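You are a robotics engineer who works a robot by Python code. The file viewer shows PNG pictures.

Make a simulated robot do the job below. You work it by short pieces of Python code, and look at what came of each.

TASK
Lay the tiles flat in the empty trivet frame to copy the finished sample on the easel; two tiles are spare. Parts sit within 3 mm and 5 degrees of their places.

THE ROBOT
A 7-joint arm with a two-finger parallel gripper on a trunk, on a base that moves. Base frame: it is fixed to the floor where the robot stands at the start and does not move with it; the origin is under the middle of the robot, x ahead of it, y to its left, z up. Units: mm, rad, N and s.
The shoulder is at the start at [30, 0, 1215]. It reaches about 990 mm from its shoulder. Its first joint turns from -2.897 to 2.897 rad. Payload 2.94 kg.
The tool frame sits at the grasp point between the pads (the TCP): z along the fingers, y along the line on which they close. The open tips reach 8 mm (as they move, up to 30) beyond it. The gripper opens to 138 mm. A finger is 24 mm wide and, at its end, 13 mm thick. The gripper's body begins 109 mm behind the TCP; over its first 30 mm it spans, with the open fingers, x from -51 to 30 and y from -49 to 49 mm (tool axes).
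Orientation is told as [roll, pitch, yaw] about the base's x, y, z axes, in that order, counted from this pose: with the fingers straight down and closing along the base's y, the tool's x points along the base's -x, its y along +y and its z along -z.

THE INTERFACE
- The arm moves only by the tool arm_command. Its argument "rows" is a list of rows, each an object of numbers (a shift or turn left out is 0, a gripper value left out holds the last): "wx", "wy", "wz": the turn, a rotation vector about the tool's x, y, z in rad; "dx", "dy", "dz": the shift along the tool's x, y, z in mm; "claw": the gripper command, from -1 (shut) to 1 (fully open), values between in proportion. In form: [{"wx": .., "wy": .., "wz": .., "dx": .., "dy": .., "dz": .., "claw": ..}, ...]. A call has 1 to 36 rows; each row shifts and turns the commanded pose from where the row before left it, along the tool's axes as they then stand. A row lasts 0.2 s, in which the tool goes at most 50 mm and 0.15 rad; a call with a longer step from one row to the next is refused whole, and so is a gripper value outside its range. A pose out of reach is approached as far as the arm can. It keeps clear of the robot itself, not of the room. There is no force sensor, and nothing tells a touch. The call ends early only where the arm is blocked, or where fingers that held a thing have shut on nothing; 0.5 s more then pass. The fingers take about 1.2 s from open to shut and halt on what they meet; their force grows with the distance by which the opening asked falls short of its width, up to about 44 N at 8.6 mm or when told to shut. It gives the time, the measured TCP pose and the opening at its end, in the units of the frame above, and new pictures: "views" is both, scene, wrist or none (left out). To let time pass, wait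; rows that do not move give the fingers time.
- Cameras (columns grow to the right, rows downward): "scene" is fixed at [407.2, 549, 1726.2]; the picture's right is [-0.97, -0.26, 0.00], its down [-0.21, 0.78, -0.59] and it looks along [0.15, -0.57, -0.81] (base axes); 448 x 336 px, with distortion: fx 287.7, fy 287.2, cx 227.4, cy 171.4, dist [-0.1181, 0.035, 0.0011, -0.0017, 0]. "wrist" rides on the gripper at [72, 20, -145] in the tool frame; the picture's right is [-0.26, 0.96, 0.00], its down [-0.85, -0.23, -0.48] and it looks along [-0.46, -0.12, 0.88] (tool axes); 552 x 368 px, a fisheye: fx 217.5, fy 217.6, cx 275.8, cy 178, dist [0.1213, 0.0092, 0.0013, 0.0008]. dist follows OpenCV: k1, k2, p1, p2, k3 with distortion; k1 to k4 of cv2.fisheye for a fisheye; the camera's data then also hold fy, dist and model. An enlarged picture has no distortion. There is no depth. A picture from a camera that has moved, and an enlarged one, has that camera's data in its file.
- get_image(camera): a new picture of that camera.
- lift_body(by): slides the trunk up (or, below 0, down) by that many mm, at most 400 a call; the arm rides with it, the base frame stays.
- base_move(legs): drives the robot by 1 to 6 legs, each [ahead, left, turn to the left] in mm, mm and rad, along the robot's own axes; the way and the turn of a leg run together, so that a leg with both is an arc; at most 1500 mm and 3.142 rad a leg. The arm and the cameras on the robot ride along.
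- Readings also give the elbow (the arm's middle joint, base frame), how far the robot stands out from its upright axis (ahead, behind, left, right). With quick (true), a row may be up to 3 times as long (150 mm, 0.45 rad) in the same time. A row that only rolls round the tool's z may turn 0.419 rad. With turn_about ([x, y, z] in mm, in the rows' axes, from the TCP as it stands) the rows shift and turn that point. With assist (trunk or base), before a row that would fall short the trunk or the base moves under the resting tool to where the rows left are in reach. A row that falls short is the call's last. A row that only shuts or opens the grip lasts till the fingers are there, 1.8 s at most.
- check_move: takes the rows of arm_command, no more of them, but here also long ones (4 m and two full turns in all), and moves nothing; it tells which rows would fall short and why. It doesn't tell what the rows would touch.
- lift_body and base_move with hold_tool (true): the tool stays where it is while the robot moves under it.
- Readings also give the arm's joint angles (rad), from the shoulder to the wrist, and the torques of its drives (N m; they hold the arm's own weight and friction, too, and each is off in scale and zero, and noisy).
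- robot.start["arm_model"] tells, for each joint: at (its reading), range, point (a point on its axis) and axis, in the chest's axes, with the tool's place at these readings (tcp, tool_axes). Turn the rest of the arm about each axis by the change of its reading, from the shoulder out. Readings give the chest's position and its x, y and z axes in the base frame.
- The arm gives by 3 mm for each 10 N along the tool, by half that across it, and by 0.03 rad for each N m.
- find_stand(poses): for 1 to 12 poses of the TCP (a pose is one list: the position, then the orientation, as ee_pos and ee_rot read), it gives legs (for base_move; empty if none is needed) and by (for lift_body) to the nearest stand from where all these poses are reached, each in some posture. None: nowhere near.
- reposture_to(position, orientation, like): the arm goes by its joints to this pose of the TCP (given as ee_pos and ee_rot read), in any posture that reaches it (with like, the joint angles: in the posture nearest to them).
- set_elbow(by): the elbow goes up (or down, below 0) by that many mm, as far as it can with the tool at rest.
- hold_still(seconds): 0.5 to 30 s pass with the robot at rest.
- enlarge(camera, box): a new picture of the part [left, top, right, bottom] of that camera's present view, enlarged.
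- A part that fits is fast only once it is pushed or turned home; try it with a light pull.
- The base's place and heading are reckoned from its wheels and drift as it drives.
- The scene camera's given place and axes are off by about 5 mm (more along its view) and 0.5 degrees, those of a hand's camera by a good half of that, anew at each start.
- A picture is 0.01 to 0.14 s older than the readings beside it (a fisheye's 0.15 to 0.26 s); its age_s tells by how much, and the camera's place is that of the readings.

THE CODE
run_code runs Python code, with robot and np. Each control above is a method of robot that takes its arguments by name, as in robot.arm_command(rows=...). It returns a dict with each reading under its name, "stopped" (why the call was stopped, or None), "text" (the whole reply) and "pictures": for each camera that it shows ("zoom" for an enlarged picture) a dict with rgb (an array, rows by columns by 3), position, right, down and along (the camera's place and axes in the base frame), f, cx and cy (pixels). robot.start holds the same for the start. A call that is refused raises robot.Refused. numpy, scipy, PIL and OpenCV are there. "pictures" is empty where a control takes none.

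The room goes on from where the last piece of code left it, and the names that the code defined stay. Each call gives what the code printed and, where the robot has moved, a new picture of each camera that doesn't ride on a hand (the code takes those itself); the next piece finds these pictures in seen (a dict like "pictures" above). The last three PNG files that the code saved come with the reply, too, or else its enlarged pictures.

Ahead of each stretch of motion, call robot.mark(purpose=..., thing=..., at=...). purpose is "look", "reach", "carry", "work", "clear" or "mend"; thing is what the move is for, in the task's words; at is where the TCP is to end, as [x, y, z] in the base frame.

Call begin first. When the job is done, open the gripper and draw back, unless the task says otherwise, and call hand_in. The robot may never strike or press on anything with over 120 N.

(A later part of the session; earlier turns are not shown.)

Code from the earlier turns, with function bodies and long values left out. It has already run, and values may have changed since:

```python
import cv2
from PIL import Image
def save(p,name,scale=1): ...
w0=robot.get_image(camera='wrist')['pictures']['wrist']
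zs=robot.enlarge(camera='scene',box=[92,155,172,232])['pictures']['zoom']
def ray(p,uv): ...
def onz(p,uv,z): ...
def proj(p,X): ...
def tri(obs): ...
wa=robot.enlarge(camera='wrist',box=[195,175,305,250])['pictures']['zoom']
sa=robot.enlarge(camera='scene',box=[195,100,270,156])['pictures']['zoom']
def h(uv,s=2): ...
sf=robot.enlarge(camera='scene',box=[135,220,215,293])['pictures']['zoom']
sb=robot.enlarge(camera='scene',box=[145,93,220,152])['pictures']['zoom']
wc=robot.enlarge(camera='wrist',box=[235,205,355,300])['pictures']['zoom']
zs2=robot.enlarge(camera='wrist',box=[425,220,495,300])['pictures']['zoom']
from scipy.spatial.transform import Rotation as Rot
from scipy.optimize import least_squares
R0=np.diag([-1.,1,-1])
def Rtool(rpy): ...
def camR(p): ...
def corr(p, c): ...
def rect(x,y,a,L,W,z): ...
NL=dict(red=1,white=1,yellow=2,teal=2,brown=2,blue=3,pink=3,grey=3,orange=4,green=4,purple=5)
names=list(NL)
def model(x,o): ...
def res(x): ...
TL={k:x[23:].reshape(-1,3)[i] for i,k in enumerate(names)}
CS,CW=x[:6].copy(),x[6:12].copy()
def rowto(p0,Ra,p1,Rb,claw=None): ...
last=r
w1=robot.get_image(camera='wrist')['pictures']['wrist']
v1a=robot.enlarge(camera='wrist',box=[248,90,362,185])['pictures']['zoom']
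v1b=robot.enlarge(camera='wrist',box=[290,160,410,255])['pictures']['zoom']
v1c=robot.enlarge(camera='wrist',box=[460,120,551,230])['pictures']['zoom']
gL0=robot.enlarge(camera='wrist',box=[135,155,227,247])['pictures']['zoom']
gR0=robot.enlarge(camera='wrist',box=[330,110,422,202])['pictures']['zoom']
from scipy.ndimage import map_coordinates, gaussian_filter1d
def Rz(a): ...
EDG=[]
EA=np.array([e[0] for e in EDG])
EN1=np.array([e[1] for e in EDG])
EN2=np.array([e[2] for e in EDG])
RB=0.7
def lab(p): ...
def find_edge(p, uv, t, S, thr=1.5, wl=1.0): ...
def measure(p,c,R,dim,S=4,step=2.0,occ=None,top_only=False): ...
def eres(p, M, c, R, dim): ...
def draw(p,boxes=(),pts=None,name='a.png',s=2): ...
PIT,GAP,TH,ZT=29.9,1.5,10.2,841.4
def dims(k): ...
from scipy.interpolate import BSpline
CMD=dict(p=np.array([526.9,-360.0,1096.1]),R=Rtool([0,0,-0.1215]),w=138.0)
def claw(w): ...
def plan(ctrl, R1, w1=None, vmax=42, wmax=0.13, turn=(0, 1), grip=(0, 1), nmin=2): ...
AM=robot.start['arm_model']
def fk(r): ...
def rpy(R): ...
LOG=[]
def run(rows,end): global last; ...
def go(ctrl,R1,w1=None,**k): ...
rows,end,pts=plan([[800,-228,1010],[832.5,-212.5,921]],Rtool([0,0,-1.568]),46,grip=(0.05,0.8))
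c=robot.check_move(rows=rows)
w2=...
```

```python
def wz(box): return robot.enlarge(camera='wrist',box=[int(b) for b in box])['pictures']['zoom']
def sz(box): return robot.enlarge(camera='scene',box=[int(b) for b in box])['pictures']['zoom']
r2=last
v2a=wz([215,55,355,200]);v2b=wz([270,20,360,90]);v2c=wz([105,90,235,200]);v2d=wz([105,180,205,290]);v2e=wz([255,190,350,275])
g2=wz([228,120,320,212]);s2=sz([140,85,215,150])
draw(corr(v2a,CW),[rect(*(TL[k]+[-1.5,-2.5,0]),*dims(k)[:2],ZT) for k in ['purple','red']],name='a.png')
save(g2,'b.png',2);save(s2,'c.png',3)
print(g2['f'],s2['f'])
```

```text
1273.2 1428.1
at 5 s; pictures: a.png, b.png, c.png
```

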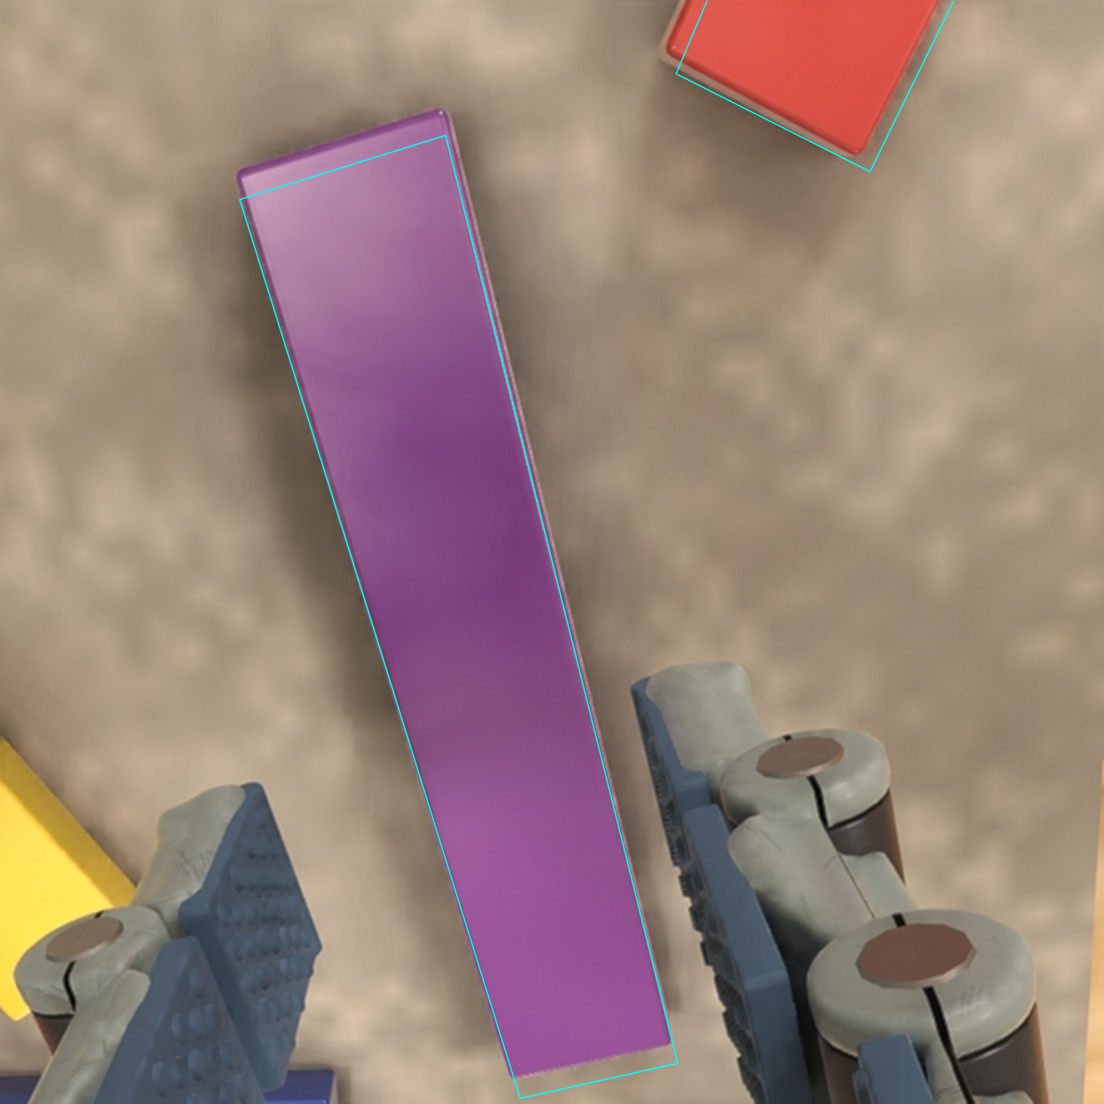

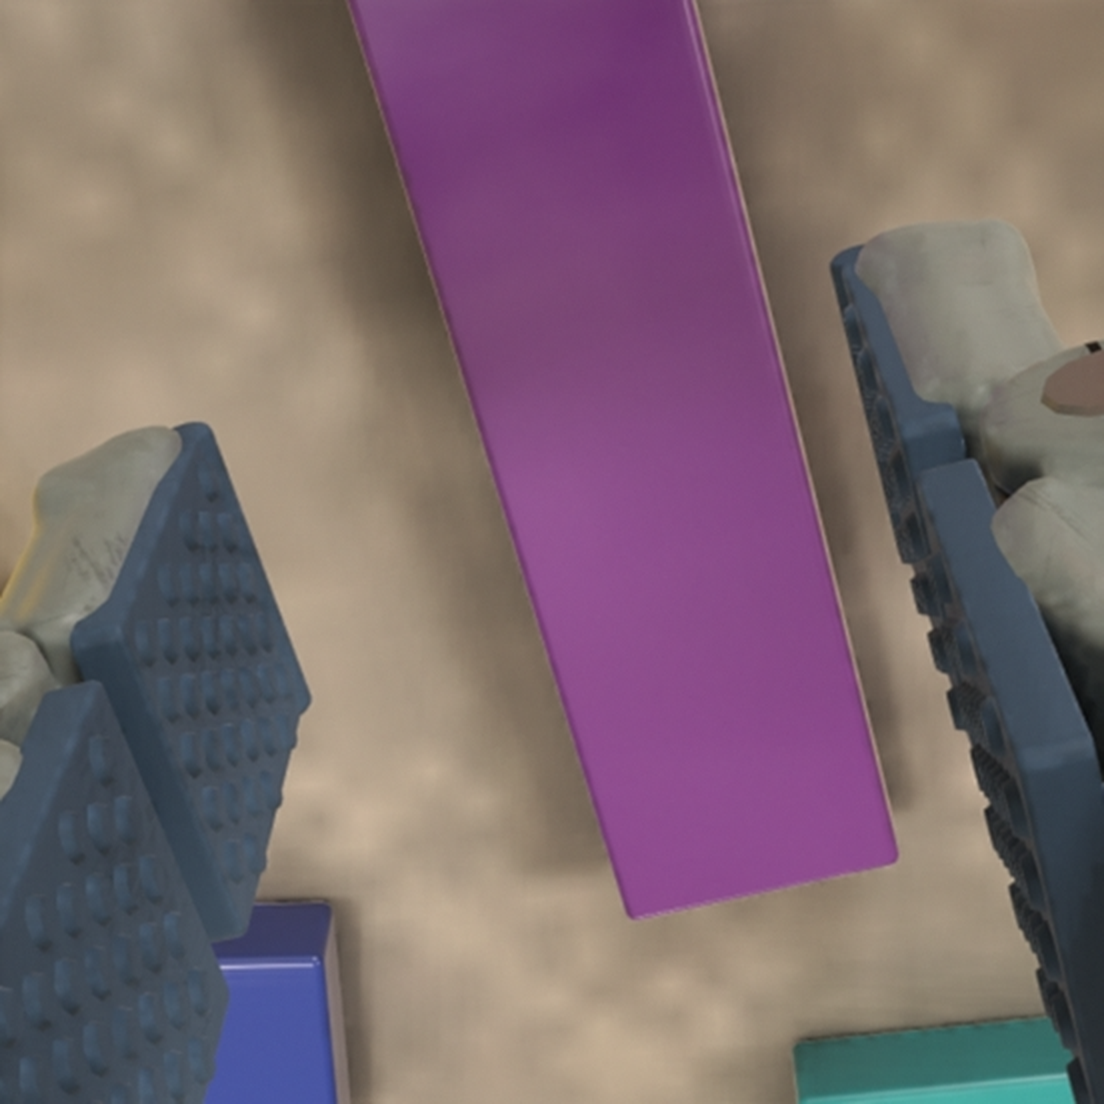

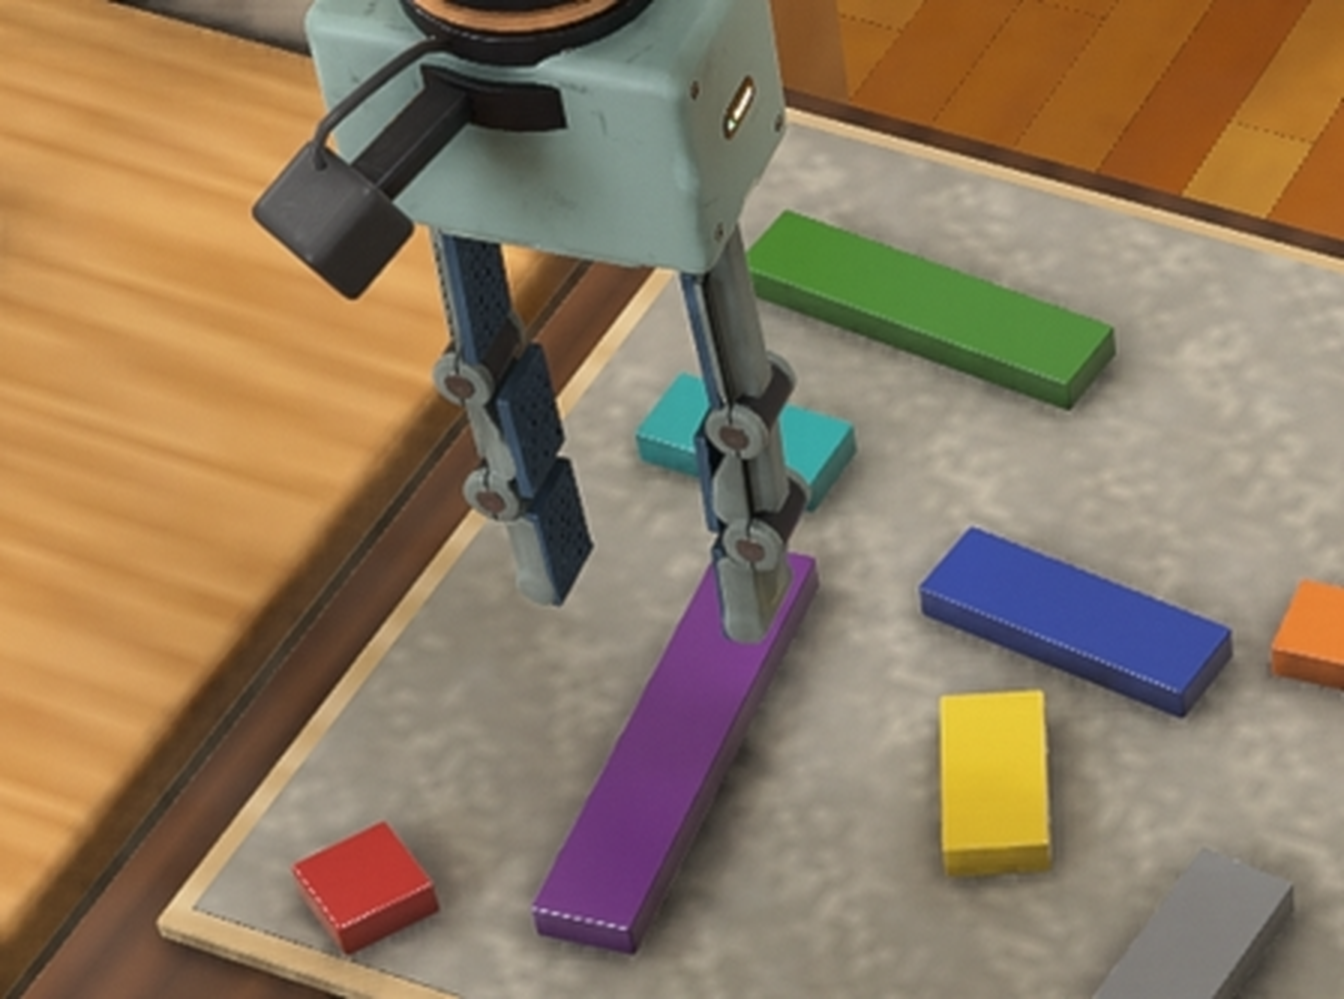

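```python
RCT=np.array([[-0.2618,-0.8491,-0.4588],[0.9651,-0.2307,-0.1240],[0,-0.4752,0.8799]]);U,_,V=np.linalg.svd(RCT);RCT=U@V
PCT=np.array([72.,20,-145])
def toolof(p):
    R=camR(p)@RCT.T;return np.array(p['position'])-R@PCT,R
def mkocc(w):
    def occ(p,X):
        t,R=toolof(p);Xt=(X-t)@R;o=np.zeros(len(X),bool)
        for z in np.arange(-109,32,3.):
            a=(z-PCT[2])/(Xt[:,2]-PCT[2]);Q=PCT+(Xt-PCT)*a[:,None]
            yi=w/2 if z>-38 else w/2+(32-w/2)*(-38-z)/71
            o|=(a<=1.03)&(abs(Q[:,0])<15)&(abs(Q[:,1])>yi-2.5)&(abs(Q[:,1])<yi+(17 if z>5 else 26))
            if z==-109: o|=(Q[:,0]<31)&(abs(Q[:,1])<50)
        return o
    return occ
def measure(p,c,R,dim,S=4,step=2.0,occ=None,top_only=False):
    o=R.T@(p['position']-c);dim=np.array(dim,float);cen=np.array([0,0,-dim[2]/2]);out=[]
    for e,(a,n1,n2) in enumerate(EDG):
        if a[2]: continue
        if top_only and n2[2]<0: continue
        m=cen+(n1+n2)*dim/2;v1=(o-m)@n1>0;v2=(o-m)@n2>0
        if not(v1 or v2): continue
        sil=v1!=v2;graz=v1 and (o-m)@n1/abs(o[2])<0.27
        if graz:
            if n2[2]<0: continue
            sil=True
        hl=a@dim/2-2.5;ts=np.linspace(-hl,hl,max(3,int(2*hl/step)))
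        X=(m-0.29*RB*(n1+n2)+ts[:,None]*a)@R.T+c
        if ((X-p['position'])@p['along']).min()<20: continue
        uv=proj(p,X);t=uv[-1]-uv[0];t/=np.linalg.norm(t);Se=S
        if v1 and not graz:
            wpx=abs((proj(p,X[len(X)//2]-R@n2*dim[2])[0]-uv[len(X)//2])@[-t[1],t[0]])
            if wpx<5: continue
            Se=min(S,wpx/2)
        q,ok=find_edge(p,uv,t,Se,wl=0.4 if sil else 1.0,thr=1.0)
        if occ is not None: ok&=~occ(p,X)
        out+=[(e,sil,*u) for u in q[ok]]
    return np.array(out).reshape(-1,4)
def localfit(p,k,t,z,occ=None,rng=4,top_only=False):
    # coarse search, then refine x,y,yaw of a tile lying flat
    d=dims(k);best=None
    sc=p['f']/((np.r_[t[:2],z]-p['position'])@p['along'])
    for dx in np.arange(-rng,rng+.1,2):
        for dy in np.arange(-rng,rng+.1,2):
            q=np.array(t,float)+[dx,dy,0]
            M=measure(p,np.r_[q[:2],z],Rz(q[2]),d,S=max(2,1.5*sc),step=4,occ=occ,top_only=top_only)
            if len(M)<6: continue
            f=lambda q: eres(p,M,np.r_[q[:2],z],Rz(q[2]),d)
            q=least_squares(lambda v:np.r_[f(v),(v-q)*[.05,.05,3]],q,loss='cauchy',f_scale=0.3,max_nfev=8).x
            ok=abs(f(q))<0.35;s=sum(np.sqrt((ok&(M[:,0]==e)).sum()) for e in range(12))
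            if best is None or s>best[0]: best=(s,q)
    if best is None: return None,np.zeros((0,4))
    q=best[1]
    for it in range(2):
        M=measure(p,np.r_[q[:2],z],Rz(q[2]),d,S=max(2,0.9*sc),occ=occ,top_only=top_only)
        f=lambda q: eres(p,M,np.r_[q[:2],z],Rz(q[2]),d)
        q=least_squares(lambda v:np.r_[f(v),(v-q)*[.05,.05,3]],q,loss='cauchy',f_scale=0.3).x
    return q,M[abs(f(q))<0.8]
EO=[] # (view, pic, tile, M)
for view,pics,w in [('s',[(sa,['pink','orange','white','brown','yellow','grey']),(sb,['green','teal','blue','yellow','purple','red'])],None),
   (0,[(wa,['pink','orange','white','brown','blue']),(wc,['grey','yellow','purple'])],138),
   (1,[(v1a,['pink','orange','white','brown']),(v1b,['blue','green','teal','purple','yellow'])],138),
   (2,[(v2a,['purple']),(v2b,['red']),(v2c,['grey','yellow']),(v2d,['white','orange','pink']),(v2e,['teal','green'])],46)]:
    for p,ks in pics:
        lab(p);pc=corr(p,CS if view=='s' else CW)
        for k in ks:
            q,M=localfit(pc,k,TL[k]+([-1.5,-1.5,0] if view in(1,2) else 0),ZT,None if w is None else mkocc(w),rng=4 if view in (1,2) else 0)
            EO.append((view,p,k,M));print(view,k,q-TL[k],len(M),np.std(eres(pc,M,np.r_[q[:2],ZT],Rz(q[2]),dims(k))).round(2))
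draw(v2a,pts=[e for e in EO if e[1] is v2a][0][3][:,2:],name='a.png')
```

```text
s pink [-0.7133 -0.3756  0.0038] 63 0.24
s orange [0.0468 0.3426 0.0009] 128 0.24
s white [-0.2925 -0.2207 -0.0003] 27 0.12
s brown [ 1.0182  0.5186 -0.0058] 48 0.11
s yellow [-0.0275  0.0355 -0.0065] 48 0.21
s grey [ 0.7488 -0.5866 -0.0152] 91 0.24
s green [ 0.7183  0.1213 -0.0028] 145 0.24
s teal [ 0.7901  0.4406 -0.0036] 74 0.22
s blue [ 0.3417  0.7072 -0.0006] 110 0.2
s yellow [-0.2339  0.0373 -0.0046] 48 0.18
s purple [ 0.4717  0.7463 -0.0033] 195 0.3
s red [-0.0164 -0.4635 -0.019 ] 43 0.34
0 pink [-0.0378  0.5146  0.0047] 63 0.09
0 orange [-0.4559  0.1176  0.0083] 103 0.28
0 white [ 0.1238  0.4497 -0.0003] 30 0.07
0 brown [-0.0585  0.0612 -0.0032] 109 0.32
0 blue [-0.2167 -0.3987 -0.0194] 72 0.34
0 grey [-0.2314  0.2702 -0.0025] 130 0.37
0 yellow [-0.0304  0.3311 -0.0031] 76 0.11
Traceback (most recent call last):
  File "code15", line 67, in <module>
    EO.append((view,p,k,M));print(view,k,q-TL[k],len(M),np.std(eres(pc,M,np.r_[q[:2],ZT],Rz(q[2]),dims(k))).round(2))
                                         ~^~~~~~
TypeError: unsupported operand type(s) for -: 'NoneType' and 'float'
at 5 s; pictures: none, as the robot has not moved
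```

```python
def mkocc(w):
    def occ(p,X):
        t,R=toolof(p);Xt=(X-t)@R;o=np.zeros(len(X),bool)
        for z in np.arange(-109,32,3.):
            a=(z-PCT[2])/(Xt[:,2]-PCT[2]);Q=PCT+(Xt-PCT)*a[:,None]
            yi=w/2 if z>-38 else w/2+(32-w/2)*(-38-z)/71
            o|=(a<=1.03)&(abs(Q[:,0])<15)&(abs(Q[:,1])>yi-2.5)&(abs(Q[:,1])<yi+(17 if z>5 else 26))
            if z==-109: o|=(Q[:,0]<23)&(abs(Q[:,1])<50)
        return o
    return occ
EO=[]
for view,pics,w in [('s',[(sa,['pink','orange','white','brown','yellow','grey']),(sb,['green','teal','blue','yellow','purple','red'])],None),
   (0,[(wa,['pink','orange','white','brown','blue']),(wc,['grey','yellow','purple'])],138),
   (1,[(v1a,['pink','orange','white','brown']),(v1b,['blue','green','teal','purple','yellow'])],138),
   (2,[(v2a,['purple']),(v2b,['red']),(v2c,['grey','yellow']),(v2d,['white','orange','pink']),(v2e,['teal','green'])],46)]:
    for p,ks in pics:
        lab(p);pc=corr(p,CS if view=='s' else CW)
        for k in ks:
            q,M=localfit(pc,k,TL[k]+([-1.5,-1.5,0] if view in(1,2) else 0),ZT,None if w is None else mkocc(w),rng=4 if view in (1,2) else 0)
            if q is None: continue
            EO.append((view,p,k,M))
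            if view in(1,2): print(view,k,q-TL[k],len(M),np.std(eres(pc,M,np.r_[q[:2],ZT],Rz(q[2]),dims(k))).round(2))
draw(v2a,pts=[e for e in EO if e[1] is v2a][0][3][:,2:],name='a.png')
def drift(p,d):
    q=dict(p);R=Rz(d[2]);q['position']=R@p['position']+[d[0],d[1],0]
    for k in('right','down','along'): q[k]=R@p[k]
    return q
def BA():
    global CS,CW,ZT,TH,PIT,GAP,TL,DV,DR
    views=sorted({e[0] for e in EO if e[0]!='s'})
    x0=np.r_[CS,CW,ZT,TH,PIT,GAP,0,0,0,np.array([TL[k] for k in names]).ravel(),np.zeros(6*len(views))]
    def res(x,parts=False):
        zt,th,pit,gap=x[12:16];T=x[19:52].reshape(-1,3);D=x[52:].reshape(-1,6);r=[];cache={}
        for v,p,k,M in EO:
            if id(p) not in cache:
                pc=corr(p,x[:6] if v=='s' else x[6:12]+D[views.index(v)])
                cache[id(p)]=drift(pc,x[16:19]) if v==0 else pc
            t=T[names.index(k)]
            r.append(eres(cache[id(p)],M,np.r_[t[:2],zt],Rz(t[2]),[NL[k]*pit-gap,pit-gap,th])/(0.8 if v=='s' else 0.5))
        if parts: return r
        return np.concatenate(r+[x[:3]/[4,4,7],x[3:6]/0.007,x[6:9]/[2,2,3.5],x[9:12]/0.004,x[16:19]/[3,3,0.003],(D/[.35,.35,.35,.001,.001,.001]).ravel()])
    sol=least_squares(res,x0,x_scale='jac',loss='soft_l1',max_nfev=15);x=sol.x
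    sd=np.sqrt(np.diag(np.linalg.inv(sol.jac.T@sol.jac)))
    CS,CW=x[:6].copy(),x[6:12].copy();ZT,TH,PIT,GAP=x[12:16];DR=x[16:19]
    TL={k:x[19:52].reshape(-1,3)[i] for i,k in enumerate(names)};DV=dict(zip(views,x[52:].reshape(-1,6)))
    print('rms',np.std(sol.fun));print(CS,sd[:6]);print(CW,sd[6:12]);print(x[12:19],sd[12:19]);print(DV)
    print([(e[0],e[2],round(float(np.std(r)),2)) for e,r in zip(EO,res(x,True))])
import time; t0=time.time(); BA(); print(time.time()-t0)
for k in TL: print(k,TL[k])
```

```text
1 pink [-1.8942 -2.4865  0.0049] 52 0.02
1 orange [-5.2303 -2.2548 -0.0096] 104 0.21
1 white [-3.2085 -2.3431 -0.0015] 27 0.14
1 brown [-2.6827 -2.6437 -0.0058] 100 0.28
1 blue [-2.458  -2.4112 -0.0005] 114 0.3
1 green [-2.1423 -1.6217  0.0008] 89 0.27
1 teal [-1.972  -1.7117 -0.0029] 74 0.23
1 purple [-2.5927 -2.4868  0.    ] 101 0.34
1 yellow [-2.7869 -2.9366 -0.0055] 35 0.21
2 purple [-1.3553  0.9388 -0.0074] 164 0.2
2 red [-2.2403 -0.22   -0.0248] 44 0.16
2 grey [ 0.6458  1.1537 -0.01  ] 117 0.32
2 yellow [-0.554   1.7815 -0.0137] 51 0.18
2 white [ 1.2251  2.9193 -0.003 ] 44 0.18
2 orange [ 0.0985  3.2554 -0.0025] 158 0.31
2 pink [ 1.2187  4.1601 -0.0057] 54 0.25
2 teal [-2.0499  2.3648 -0.0113] 34 0.25
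2 green [-1.5705  3.4999 -0.003 ] 116 0.25
rms 0.44457091667832654
[ 0.6259 -2.8866 -1.9763 -0.0087 -0.0023 -0.0021] [2.807  2.612  5.3036 0.0009 0.0017 0.0022]
[ 1.0632 -0.159   0.9835  0.0031 -0.0045  0.0005] [1.4819 1.6477 2.7995 0.001  0.0015 0.0026]
[841.2088  11.0299  29.8732   0.6032  -0.8726  -0.6824  -0.0004] [3.2855 0.0708 0.148  0.0493 1.5899 2.1283 0.0019]
{0: array([-0.2168, -0.2218,  0.0657,  0.0003,  0.0016,  0.0006]), 1: array([ 1.9174,  0.4057,  0.4345,  0.0008, -0.0002,  0.0014]), 2: array([ 0.6671,  0.4061, -1.4098, -0.0018, -0.    , -0.004 ])}
[('s', 'pink', 0.13), ('s', 'orange', 0.16), ('s', 'white', 0.28), ('s', 'brown', 0.13), ('s', 'yellow', 0.1), ('s', 'grey', 0.18), ('s', 'green', 0.17), ('s', 'teal', 0.14), ('s', 'blue', 0.26), ('s', 'yellow', 0.25), ('s', 'purple', 0.18), ('s', 'red', 0.39), (0, 'pink', 0.1), (0, 'orange', 0.38), (0, 'white', 0.89), (0, 'brown', 0.17), (0, 'blue', 0.51), (0, 'grey', 0.39), (0, 'yellow', 0.48), (0, 'purple', 0.33), (1, 'pink', 0.13), (1, 'orange', 1.49), (1, 'white', 0.21), (1, 'brown', 0.46), (1, 'blue', 0.13), (1, 'green', 0.14), (1, 'teal', 0.49), (1, 'purple', 0.15), (1, 'yellow', 0.18), (2, 'purple', 0.13), (2, 'red', 0.03), (2, 'grey', 0.24), (2, 'yellow', 0.1), (2, 'white', 0.18), (2, 'orange', 0.15), (2, 'pink', 0.13), (2, 'teal', 0.37), (2, 'green', 0.26)]
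3.2178165912628174
red [ 897.6265 -135.1876   -0.6889]
white [ 602.8565 -242.6706   -0.9476]
yellow [ 742.184  -218.0923   -1.229 ]
teal [ 858.5677 -329.6824   -0.1303]
brown [ 643.3174 -391.3328    1.4997]
blue [ 739.7097 -284.3883   -0.2325]
pink [ 545.4792 -370.5063   -1.0498]
grey [ 672.2278 -159.1805    1.3602]
orange [ 620.2993 -296.5925   -0.0336]
green [ 825.8677 -400.1197   -0.2097]
purple [ 833.6229 -210.191    -1.5706]
at 5 s; pictures: a.png
```

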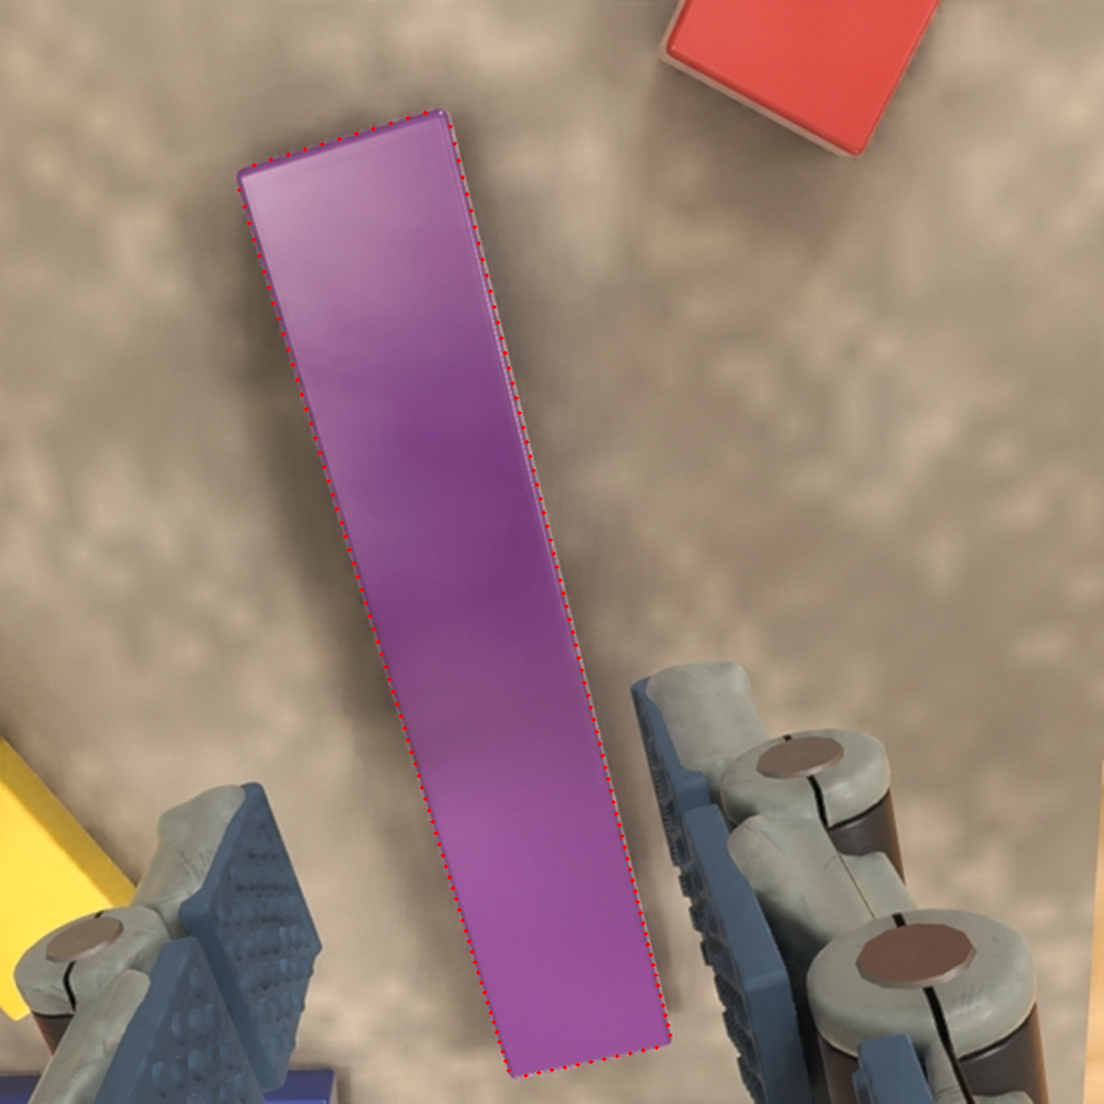

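```python
VW={0:138,1:138,2:46}
def cam(v,p):
    lab(p)
    pc=corr(p,CS if v=='s' else CW+DV.get(v,0))
    return drift(pc,DR) if v==0 else pc
def remeasure():
    for i,(v,p,k,M) in enumerate(EO):
        pc=cam(v,p);t=TL[k];sc=pc['f']/((np.r_[t[:2],ZT]-pc['position'])@pc['along'])
        M=measure(pc,np.r_[t[:2],ZT],Rz(t[2]),dims(k),S=max(2,0.9*sc),occ=None if v=='s' else mkocc(VW[v]))
        EO[i]=(v,p,k,M[abs(eres(pc,M,np.r_[t[:2],ZT],Rz(t[2]),dims(k)))<0.7])
def rob(r): return np.sign(r)*np.sqrt(2*(np.sqrt(1+r*r)-1))
def BA(verbose=True):
    global CS,CW,ZT,TH,PIT,GAP,TL,DV,DR
    views=sorted({e[0] for e in EO if e[0]!='s'})
    x0=np.r_[CS,CW,ZT,TH,PIT,GAP,DR,np.array([TL[k] for k in names]).ravel(),np.array([DV.get(v,np.zeros(6)) for v in views]).ravel()]
    def res(x,parts=False):
        zt,th,pit,gap=x[12:16];T=x[19:52].reshape(-1,3);D=x[52:].reshape(-1,6);r=[];cache={}
        for v,p,k,M in EO:
            if id(p) not in cache:
                pc=corr(p,x[:6] if v=='s' else x[6:12]+D[views.index(v)])
                cache[id(p)]=drift(pc,x[16:19]) if v==0 else pc
            t=T[names.index(k)]
            r.append(eres(cache[id(p)],M,np.r_[t[:2],zt],Rz(t[2]),[NL[k]*pit-gap,pit-gap,th]))
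        if parts: return r
        return np.concatenate([rob(a/0.12)*0.3 for a in r]+[x[:3]/[4,4,7],x[3:6]/0.007,x[6:9]/[2,2,3.5],x[9:12]/0.004,x[16:19]/[3,3,0.003],(D/[.35,.35,.35,.001,.001,.001]).ravel()])
    sol=least_squares(res,x0,x_scale='jac',max_nfev=30);x=sol.x
    sd=np.sqrt(np.diag(np.linalg.inv(sol.jac.T@sol.jac)))
    CS,CW=x[:6].copy(),x[6:12].copy();ZT,TH,PIT,GAP=x[12:16];DR=x[16:19]
    TL={k:x[19:52].reshape(-1,3)[i] for i,k in enumerate(names)};DV=dict(zip(views,x[52:].reshape(-1,6)))
    print('RB',RB,'cost',sol.cost,x[12:19],sd[12:16])
    if verbose:
        print(CS,sd[:6]);print(CW,sd[6:12]);print(DV)
        print([(e[0],e[2],round(float(np.std(r)),2)) for e,r in zip(EO,res(x,True))])
remeasure();BA();remeasure()
for RB in [0.3,0.7,1.0,1.3,1.6]: BA(False)
```

```text
RB 0.7 cost 195.5922101487839 [838.3435  11.162   30.0997   0.428   -3.1714  -0.7234  -0.0015] [2.5897 0.0422 0.074  0.032 ]
[  2.5925  -0.5123 -10.5598  -0.0096  -0.0034  -0.0017] [2.533  1.8678 3.6097 0.0005 0.0015 0.0019]
[ 2.4943 -1.5626 -0.0194  0.0026 -0.0043 -0.0005] [0.8612 1.3506 2.3699 0.0007 0.0013 0.0021]
{0: array([-0.0208, -0.2001,  0.2883, -0.0002,  0.0014,  0.0008]), 1: array([ 0.0272, -0.0608,  0.0886,  0.0004, -0.0013,  0.0016]), 2: array([ 0.07  ,  0.2131, -0.3771, -0.    , -0.0004, -0.0024])}
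[('s', 'pink', 0.07), ('s', 'orange', 0.07), ('s', 'white', 0.16), ('s', 'brown', 0.12), ('s', 'yellow', 0.11), ('s', 'grey', 0.15), ('s', 'green', 0.12), ('s', 'teal', 0.15), ('s', 'blue', 0.18), ('s', 'yellow', 0.13), ('s', 'purple', 0.13), ('s', 'red', 0.08), (0, 'pink', 0.07), (0, 'orange', 0.13), (0, 'white', 0.05), (0, 'brown', 0.08), (0, 'blue', 0.1), (0, 'grey', 0.22), (0, 'yellow', 0.29), (0, 'purple', 0.2), (1, 'pink', 0.04), (1, 'orange', 0.29), (1, 'white', 0.06), (1, 'brown', 0.18), (1, 'blue', 0.06), (1, 'green', 0.06), (1, 'teal', 0.44), (1, 'purple', 0.05), (1, 'yellow', 0.07), (2, 'purple', 0.05), (2, 'red', 0.04), (2, 'grey', 0.11), (2, 'yellow', 0.04), (2, 'white', 0.17), (2, 'orange', 0.08), (2, 'pink', 0.12), (2, 'teal', 0.13), (2, 'green', 0.13)]
RB 0.3 cost 169.60659679161236 [838.2674  10.8514  30.1177   0.5128  -3.2726  -0.6636  -0.0013] [2.5896 0.0423 0.0741 0.032 ]
RB 0.7 cost 165.0222885652013 [838.3035  11.155   30.1081   0.4047  -3.2083  -0.6015  -0.0014] [2.5896 0.0421 0.0739 0.0318]
RB 1.0 cost 179.5977492091137 [838.3197  11.386   30.1032   0.3271  -3.1626  -0.5168  -0.0016] [2.5899 0.0424 0.0741 0.0323]
RB 1.3 cost 207.69245720072567 [838.3387  11.6156  30.0999   0.2482  -3.1154  -0.3993  -0.0017] [2.5903 0.0428 0.0746 0.0333]
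RB 1.6 cost 246.6692821384286 [838.3675  11.8404  30.0976   0.1648  -3.0588  -0.2728  -0.0018] [2.5908 0.0434 0.0751 0.0345]
at 5 s; pictures: none, as the robot has not moved
```

```python
RB=0.5;remeasure();BA()
save(gL0,'a.png',2);save(gR0,'b.png',2)
g2b=wz([195,135,287,227]);save(g2b,'c.png',2)
```

```text
RB 0.5 cost 170.49671985764405 [838.2468  11.0124  30.106    0.4562  -3.188   -0.6038  -0.0014] [2.5896 0.0424 0.0742 0.0318]
[  2.6614  -0.3582 -11.1924  -0.0097  -0.0035  -0.0017] [2.5325 1.8671 3.6149 0.0005 0.0015 0.0019]
[ 2.5189 -1.6956 -0.1763  0.0026 -0.0042 -0.0005] [0.8612 1.3514 2.3701 0.0007 0.0013 0.0021]
{0: array([-0.0193, -0.1968,  0.2808, -0.0003,  0.0014,  0.0008]), 1: array([ 0.0221, -0.0779,  0.1166,  0.0003, -0.0011,  0.0015]), 2: array([ 0.0743,  0.2228, -0.3992,  0.0002, -0.0005, -0.0024])}
[('s', 'pink', 0.07), ('s', 'orange', 0.06), ('s', 'white', 0.21), ('s', 'brown', 0.11), ('s', 'yellow', 0.09), ('s', 'grey', 0.17), ('s', 'green', 0.11), ('s', 'teal', 0.13), ('s', 'blue', 0.17), ('s', 'yellow', 0.13), ('s', 'purple', 0.13), ('s', 'red', 0.09), (0, 'pink', 0.06), (0, 'orange', 0.12), (0, 'white', 0.14), (0, 'brown', 0.12), (0, 'blue', 0.11), (0, 'grey', 0.11), (0, 'yellow', 0.29), (0, 'purple', 0.25), (1, 'pink', 0.04), (1, 'orange', 0.04), (1, 'white', 0.06), (1, 'brown', 0.17), (1, 'blue', 0.07), (1, 'green', 0.07), (1, 'teal', 0.11), (1, 'purple', 0.05), (1, 'yellow', 0.07), (2, 'purple', 0.05), (2, 'red', 0.05), (2, 'grey', 0.23), (2, 'yellow', 0.05), (2, 'white', 0.14), (2, 'orange', 0.07), (2, 'pink', 0.11), (2, 'teal', 0.08), (2, 'green', 0.13)]
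at 5 s; pictures: a.png, b.png, c.png
```

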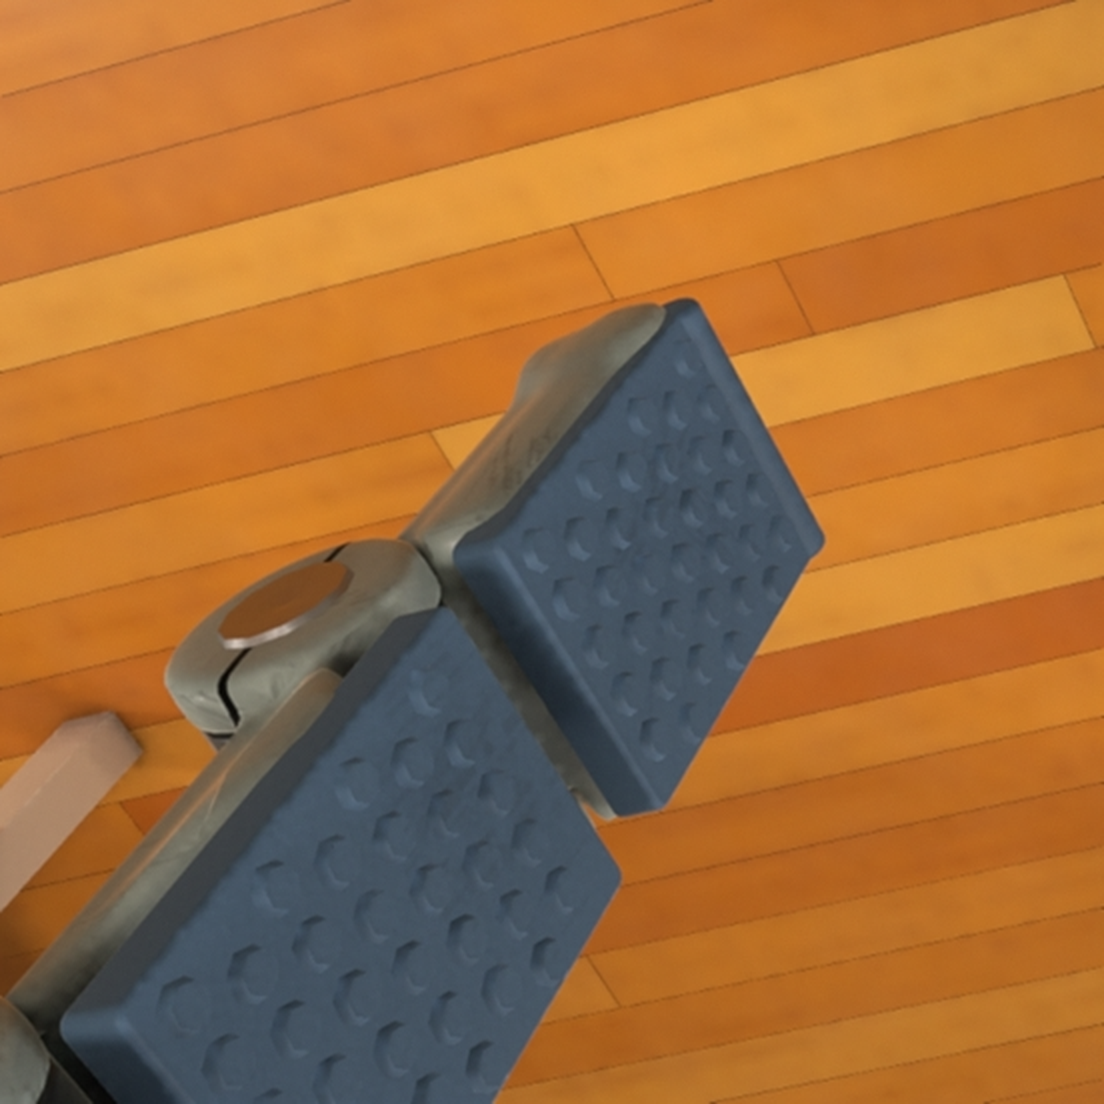

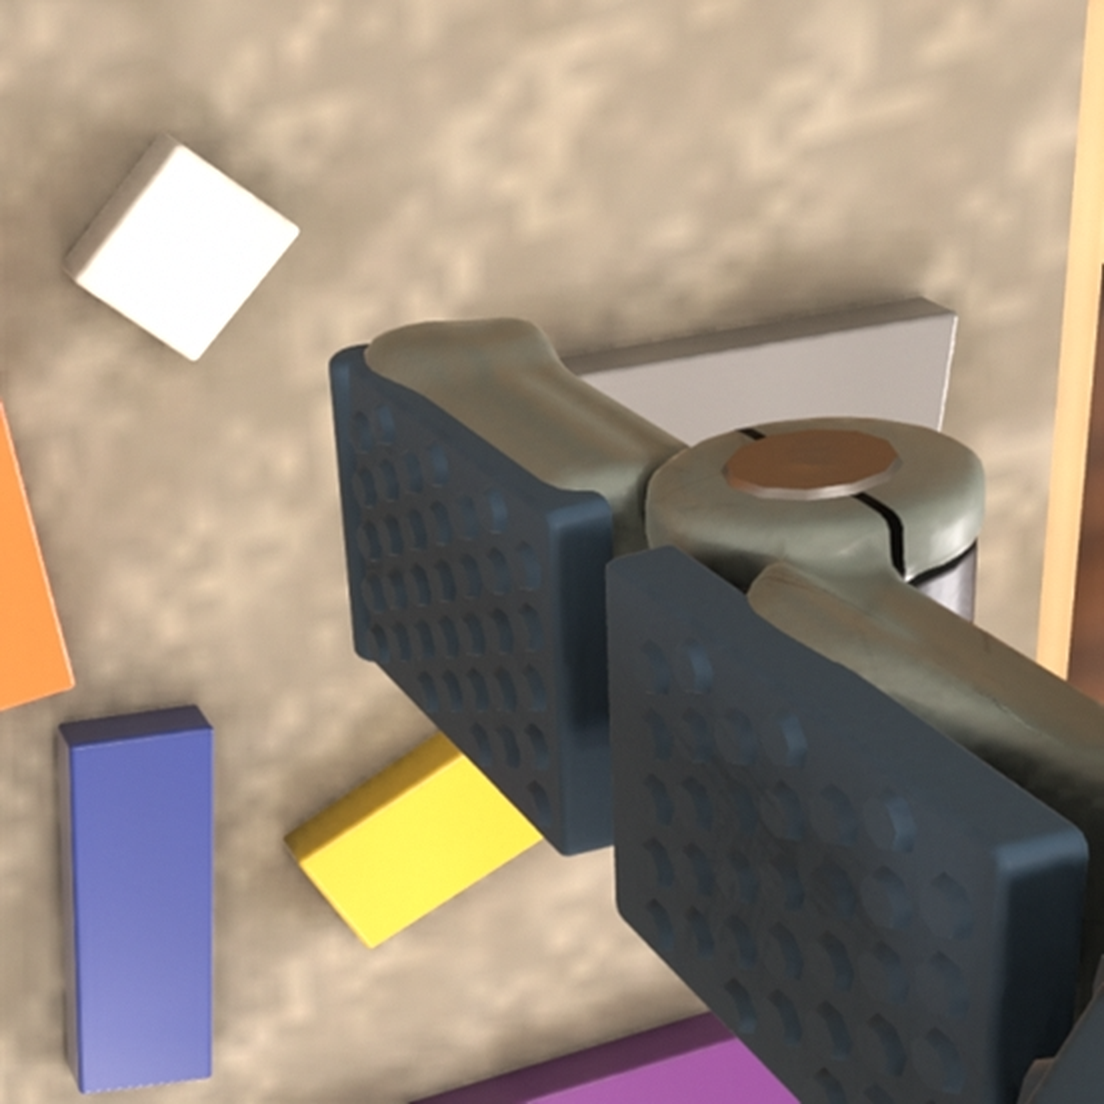

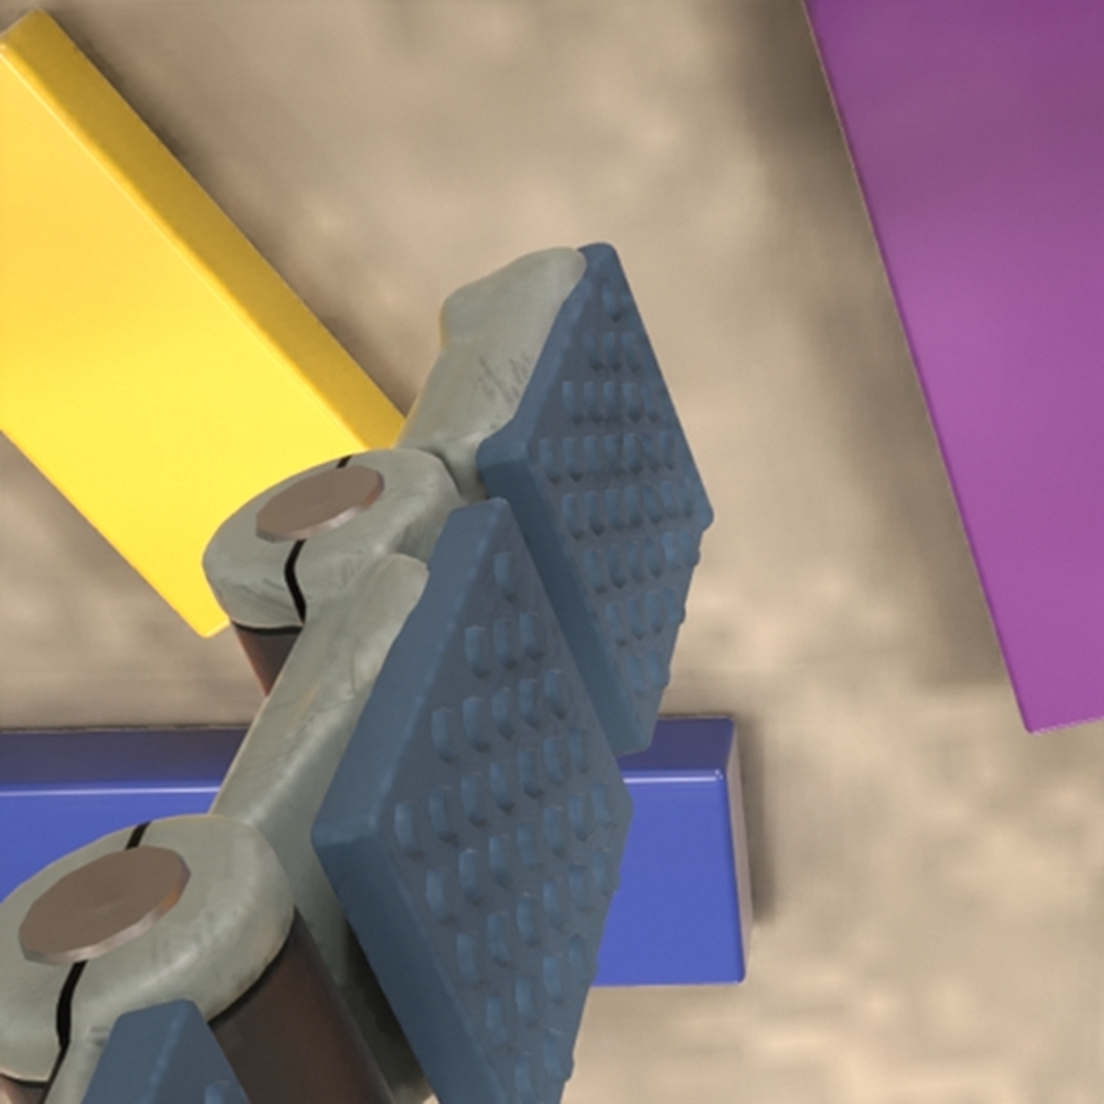

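```python
def tcam(p,c=None):
    q=dict(p);q['position']=PCT.copy();q['right'],q['down'],q['along']=RCT.T
    return corr(q,CW if c is None else c)
print('cam in tool',tcam(g2)['position'])
FO=[(gL0,(285,599),'cap',-1,0),(gR0,(810,459),'cap',1,0),(gL0,(693,293),'n',-1,0),(gL0,(827,544),'f',-1,0),(gR0,(328,350),'n',1,0),(gR0,(354,657),'f',1,0),
(g2b,(318,502),'cap',-1,1),(v2a,(799,755),'cap',1,1),(g2b,(608,238),'n',-1,1),(g2b,(713,520),'f',-1,1),(g2,(828,256),'n',1,1)]
def fpt(x,t,s,i):
    cx,cy,cz,hw,py,z0,z1,ox,oy,a=x;w=[137.9,45.9][i];z=[z0,z1][i]
    P={'cap':[cx,s*(w/2+cy),z-cz],'n':[hw,s*(w/2+py),z],'f':[-hw,s*(w/2+py),z]}[t]
    return Rz(a)@P+[ox,oy,0]
f=lambda x: np.concatenate([proj(tcam(p),fpt(x,t,s,i))[0]-h(uv) for p,uv,t,s,i in FO])
so=least_squares(f,[13,10,28,12,0.5,8,28,0,0,0]);print(so.x,np.sqrt(np.diag(np.linalg.inv(so.jac.T@so.jac)))*0.7,so.fun.round(1))
tp,tR=toolof(w2)
for nm,a,b in[('capR',(v2a,(799,755)),(489,499)),('capL',(g2b,(318,502)),(750,550)),('upR',(v2a,(915,954)),(459,384)),('upL',(g2b,(103,899)),(733,436)),('tipR',(g2,(828,256)),(561,606))]:
    X,e=tri([(cam(2,a[0]),h(a[1])),(cam('s',s2),h(b,3))]);pc=cam(2,g2);tc=tcam(g2)
    print(nm,X,camR(tc)@camR(pc).T@(X-pc['position'])+tc['position'],e)
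X=np.r_[TL['purple'][:2],ZT];print('purple in tool',camR(tc)@camR(pc).T@(X-pc['position'])+tc['position'],camR(tc)@camR(pc).T@Rz(TL['purple'][2]))
```

```text
cam in tool [  72.8611   22.8438 -144.3501]
[13.1051 13.8332 35.9176 12.2149  0.1175  6.2851 27.4014  1.1933  1.4387
 -0.0054] [0.1455 0.143  0.2928 0.0485 0.0942 0.2544 0.3531 0.1334 0.0419 0.0005] [-0.2 -0.1 -0.6  0.3 -0.3  0.3  0.1 -0.1 -0.1  0.7  0.6 -0.7 -0.8 -0.3
  0.1  0.7  0.7  0.3  0.7  0.5  0.  -1.3]
capR [ 870.0511 -197.3759  928.6356] [14.254  38.4772 -7.1957] [0.25, 0.25]
capL [ 795.7847 -198.1634  928.3979] [ 13.7664 -35.79    -6.6185] [0.56, 0.56]
upR [ 871.2614 -198.1463  968.2624] [ 13.5733  39.5026 -46.8293] [0.1, 0.1]
upL [ 795.0081 -198.2058  968.8951] [ 13.8238 -36.7524 -47.1117] [0.41, 0.41]
tipR [ 856.2778 -198.8173  891.0657] [12.7787 24.8705 30.4336] [0.64, 0.64]
purple in tool [ 2.4421  3.5116 83.3266] [[-1.     -0.0051  0.0024]
 [-0.0051  1.     -0.0046]
 [-0.0024 -0.0046 -1.    ]]
at 5 s; pictures: none, as the robot has not moved
```

```python
FX=np.array([13.1,13.8,35.9,12.2,0.1,8,29.1])
SO=[(2,s2,(489,499),'cap',1),(2,s2,(750,550),'cap',-1)]
VP={2:v2a}
def toolpose(pc,cw=None):
    tc=tcam(pc,cw);R=camR(pc)@camR(tc).T;return pc['position']-R@tc['position'],R
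def BA(verbose=True):
    global CS,CW,ZT,TH,PIT,GAP,TL,DV,DR,FX
    views=sorted({e[0] for e in EO if e[0]!='s'})
    x0=np.r_[CS,CW,ZT,TH,PIT,GAP,DR,np.array([TL[k] for k in names]).ravel(),FX,np.array([DV.get(v,np.zeros(6)) for v in views]).ravel()]
    def res(x,parts=False):
        zt,th,pit,gap=x[12:16];T=x[19:52].reshape(-1,3);D=x[59:].reshape(-1,6);r=[];cache={};fx=np.r_[x[52:59],0,0,0]
        for v,p,k,M in EO:
            if id(p) not in cache:
                pc=corr(p,x[:6] if v=='s' else x[6:12]+D[views.index(v)])
                cache[id(p)]=drift(pc,x[16:19]) if v==0 else pc
            t=T[names.index(k)]
            r.append(eres(cache[id(p)],M,np.r_[t[:2],zt],Rz(t[2]),[NL[k]*pit-gap,pit-gap,th]))
        fr=[(proj(tcam(p,x[6:12]),fpt(fx,t,s,i))[0]-h(uv))/0.7 for p,uv,t,s,i in FO]
        for v,p,uv,t,s in SO:
            tp,tR=toolpose(corr(VP[v],x[6:12]+D[views.index(v)]),x[6:12])
            fr.append((proj(corr(p,x[:6]),tp+tR@fpt(fx,t,s,1))[0]-h(uv,3))/0.5)
        if parts: return r,fr
        return np.concatenate([rob(a/0.12)*0.3 for a in r]+fr+[[(fx[5]-8)/0.4],x[:3]/[4,4,7],x[3:6]/0.007,x[6:9]/[2,2,3.5],x[9:12]/0.004,x[16:19]/[3,3,0.003],(D/[.5,.5,.5,.0015,.0015,.0015]).ravel()])
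    sol=least_squares(res,x0,x_scale='jac',max_nfev=30);x=sol.x
    sd=np.sqrt(np.diag(np.linalg.inv(sol.jac.T@sol.jac)))
    CS,CW=x[:6].copy(),x[6:12].copy();ZT,TH,PIT,GAP=x[12:16];DR=x[16:19];FX=x[52:59]
    TL={k:x[19:52].reshape(-1,3)[i] for i,k in enumerate(names)};DV=dict(zip(views,x[59:].reshape(-1,6)))
    print('cost',sol.cost,x[12:19],sd[12:16],FX)
    if verbose:
        print(CS,sd[:6]);print(CW,sd[6:12]);print(DV);print(np.concatenate(res(x,True)[1]).round(1))
BA()
tp,tR=toolpose(cam(2,v2a));print(tp,rpy(tR),'tip',tp+tR@[0,0,FX[6]],TL['purple'],ZT)
```

```text
cost 183.64543832004824 [838.5846  10.9529  29.9329   0.4461  -2.7477  -0.586    0.0001] [0.7271 0.0373 0.0488 0.0319] [13.0755 13.9424 35.8425 12.2251  0.154   7.9813 29.2067]
[ 0.0023 -2.5173 -4.5197 -0.0101 -0.0014  0.0008] [1.2091 0.9001 1.5166 0.0005 0.0009 0.0008]
[ 1.6362 -1.0843  1.9148  0.003  -0.0056  0.0039] [0.1802 0.2453 0.4433 0.0009 0.001  0.0005]
{0: array([-0.0356, -0.3405,  0.4843, -0.0004,  0.0015,  0.0006]), 1: array([ 0.6308, -0.7378,  0.0379,  0.0007, -0.    ,  0.0002]), 2: array([ 0.6079,  1.0178, -0.5121, -0.001 , -0.0007, -0.0043])}
[-0.1 -0.6 -0.8  0.7 -0.5  0.3 -0.1 -0.2 -0.2  1.5  0.6 -0.6 -1.1 -1.
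  0.8  0.7  0.9  0.1  0.7  0.5  0.2 -2.   0.9 -0.5  0.6 -2.4]
[ 831.8837 -212.6802  922.1409] [-0.0058  0.0016 -1.5652] tip [ 831.7128 -212.6347  892.9348] [ 833.6671 -210.8344   -1.575 ] 838.5845989275034
at 5 s; pictures: none, as the robot has not moved
```

```python
robot.mark(purpose='reach',thing='purple tile',at=[834.4,-210.7,862.3])
go([[834.4,-210.7,890],[834.4,-210.7,862.3]],Rtool([0.002,-0.002,-1.576]))
r3=last
v3a=wz([205,35,375,235]);g3=wz([232,105,324,197]);s3=sz([150,100,206,152])
def info(p):
    t,R=toolof(p);f,Q=fk(last);print('cam-tool',t,rpy(R),'fk',f,rpy(Q))
info(g3)
save(v3a,'a.png',2);save(g3,'b.png',2);save(s3,'c.png',3)
```

```text
rows 2 stopped None t 5.7 
 cmd [ 834.4 -210.7  862.3] [ 0.002 -0.002 -1.576] 46 
 read [835.1, -212.6, 861.6] [0.001, -0.007, -1.577] 45.9 
 q [-0.122, 1.185, -0.291, 1.084, 0.337, 0.915, 1.255] tq [-0.13, -20.6, -2.82, -5.33, 0.07, -0.21, -0.03] chest [172.3, -112.0, 1215.2]
cam-tool [ 834.9278 -210.4862  862.8663] [ 0.0017 -0.0042 -1.5767] fk [ 833.5544 -210.6358  860.8962] [ 0.0006 -0.0041 -1.5772]
at 6 s; pictures: scene, a.png, b.png, c.png
```

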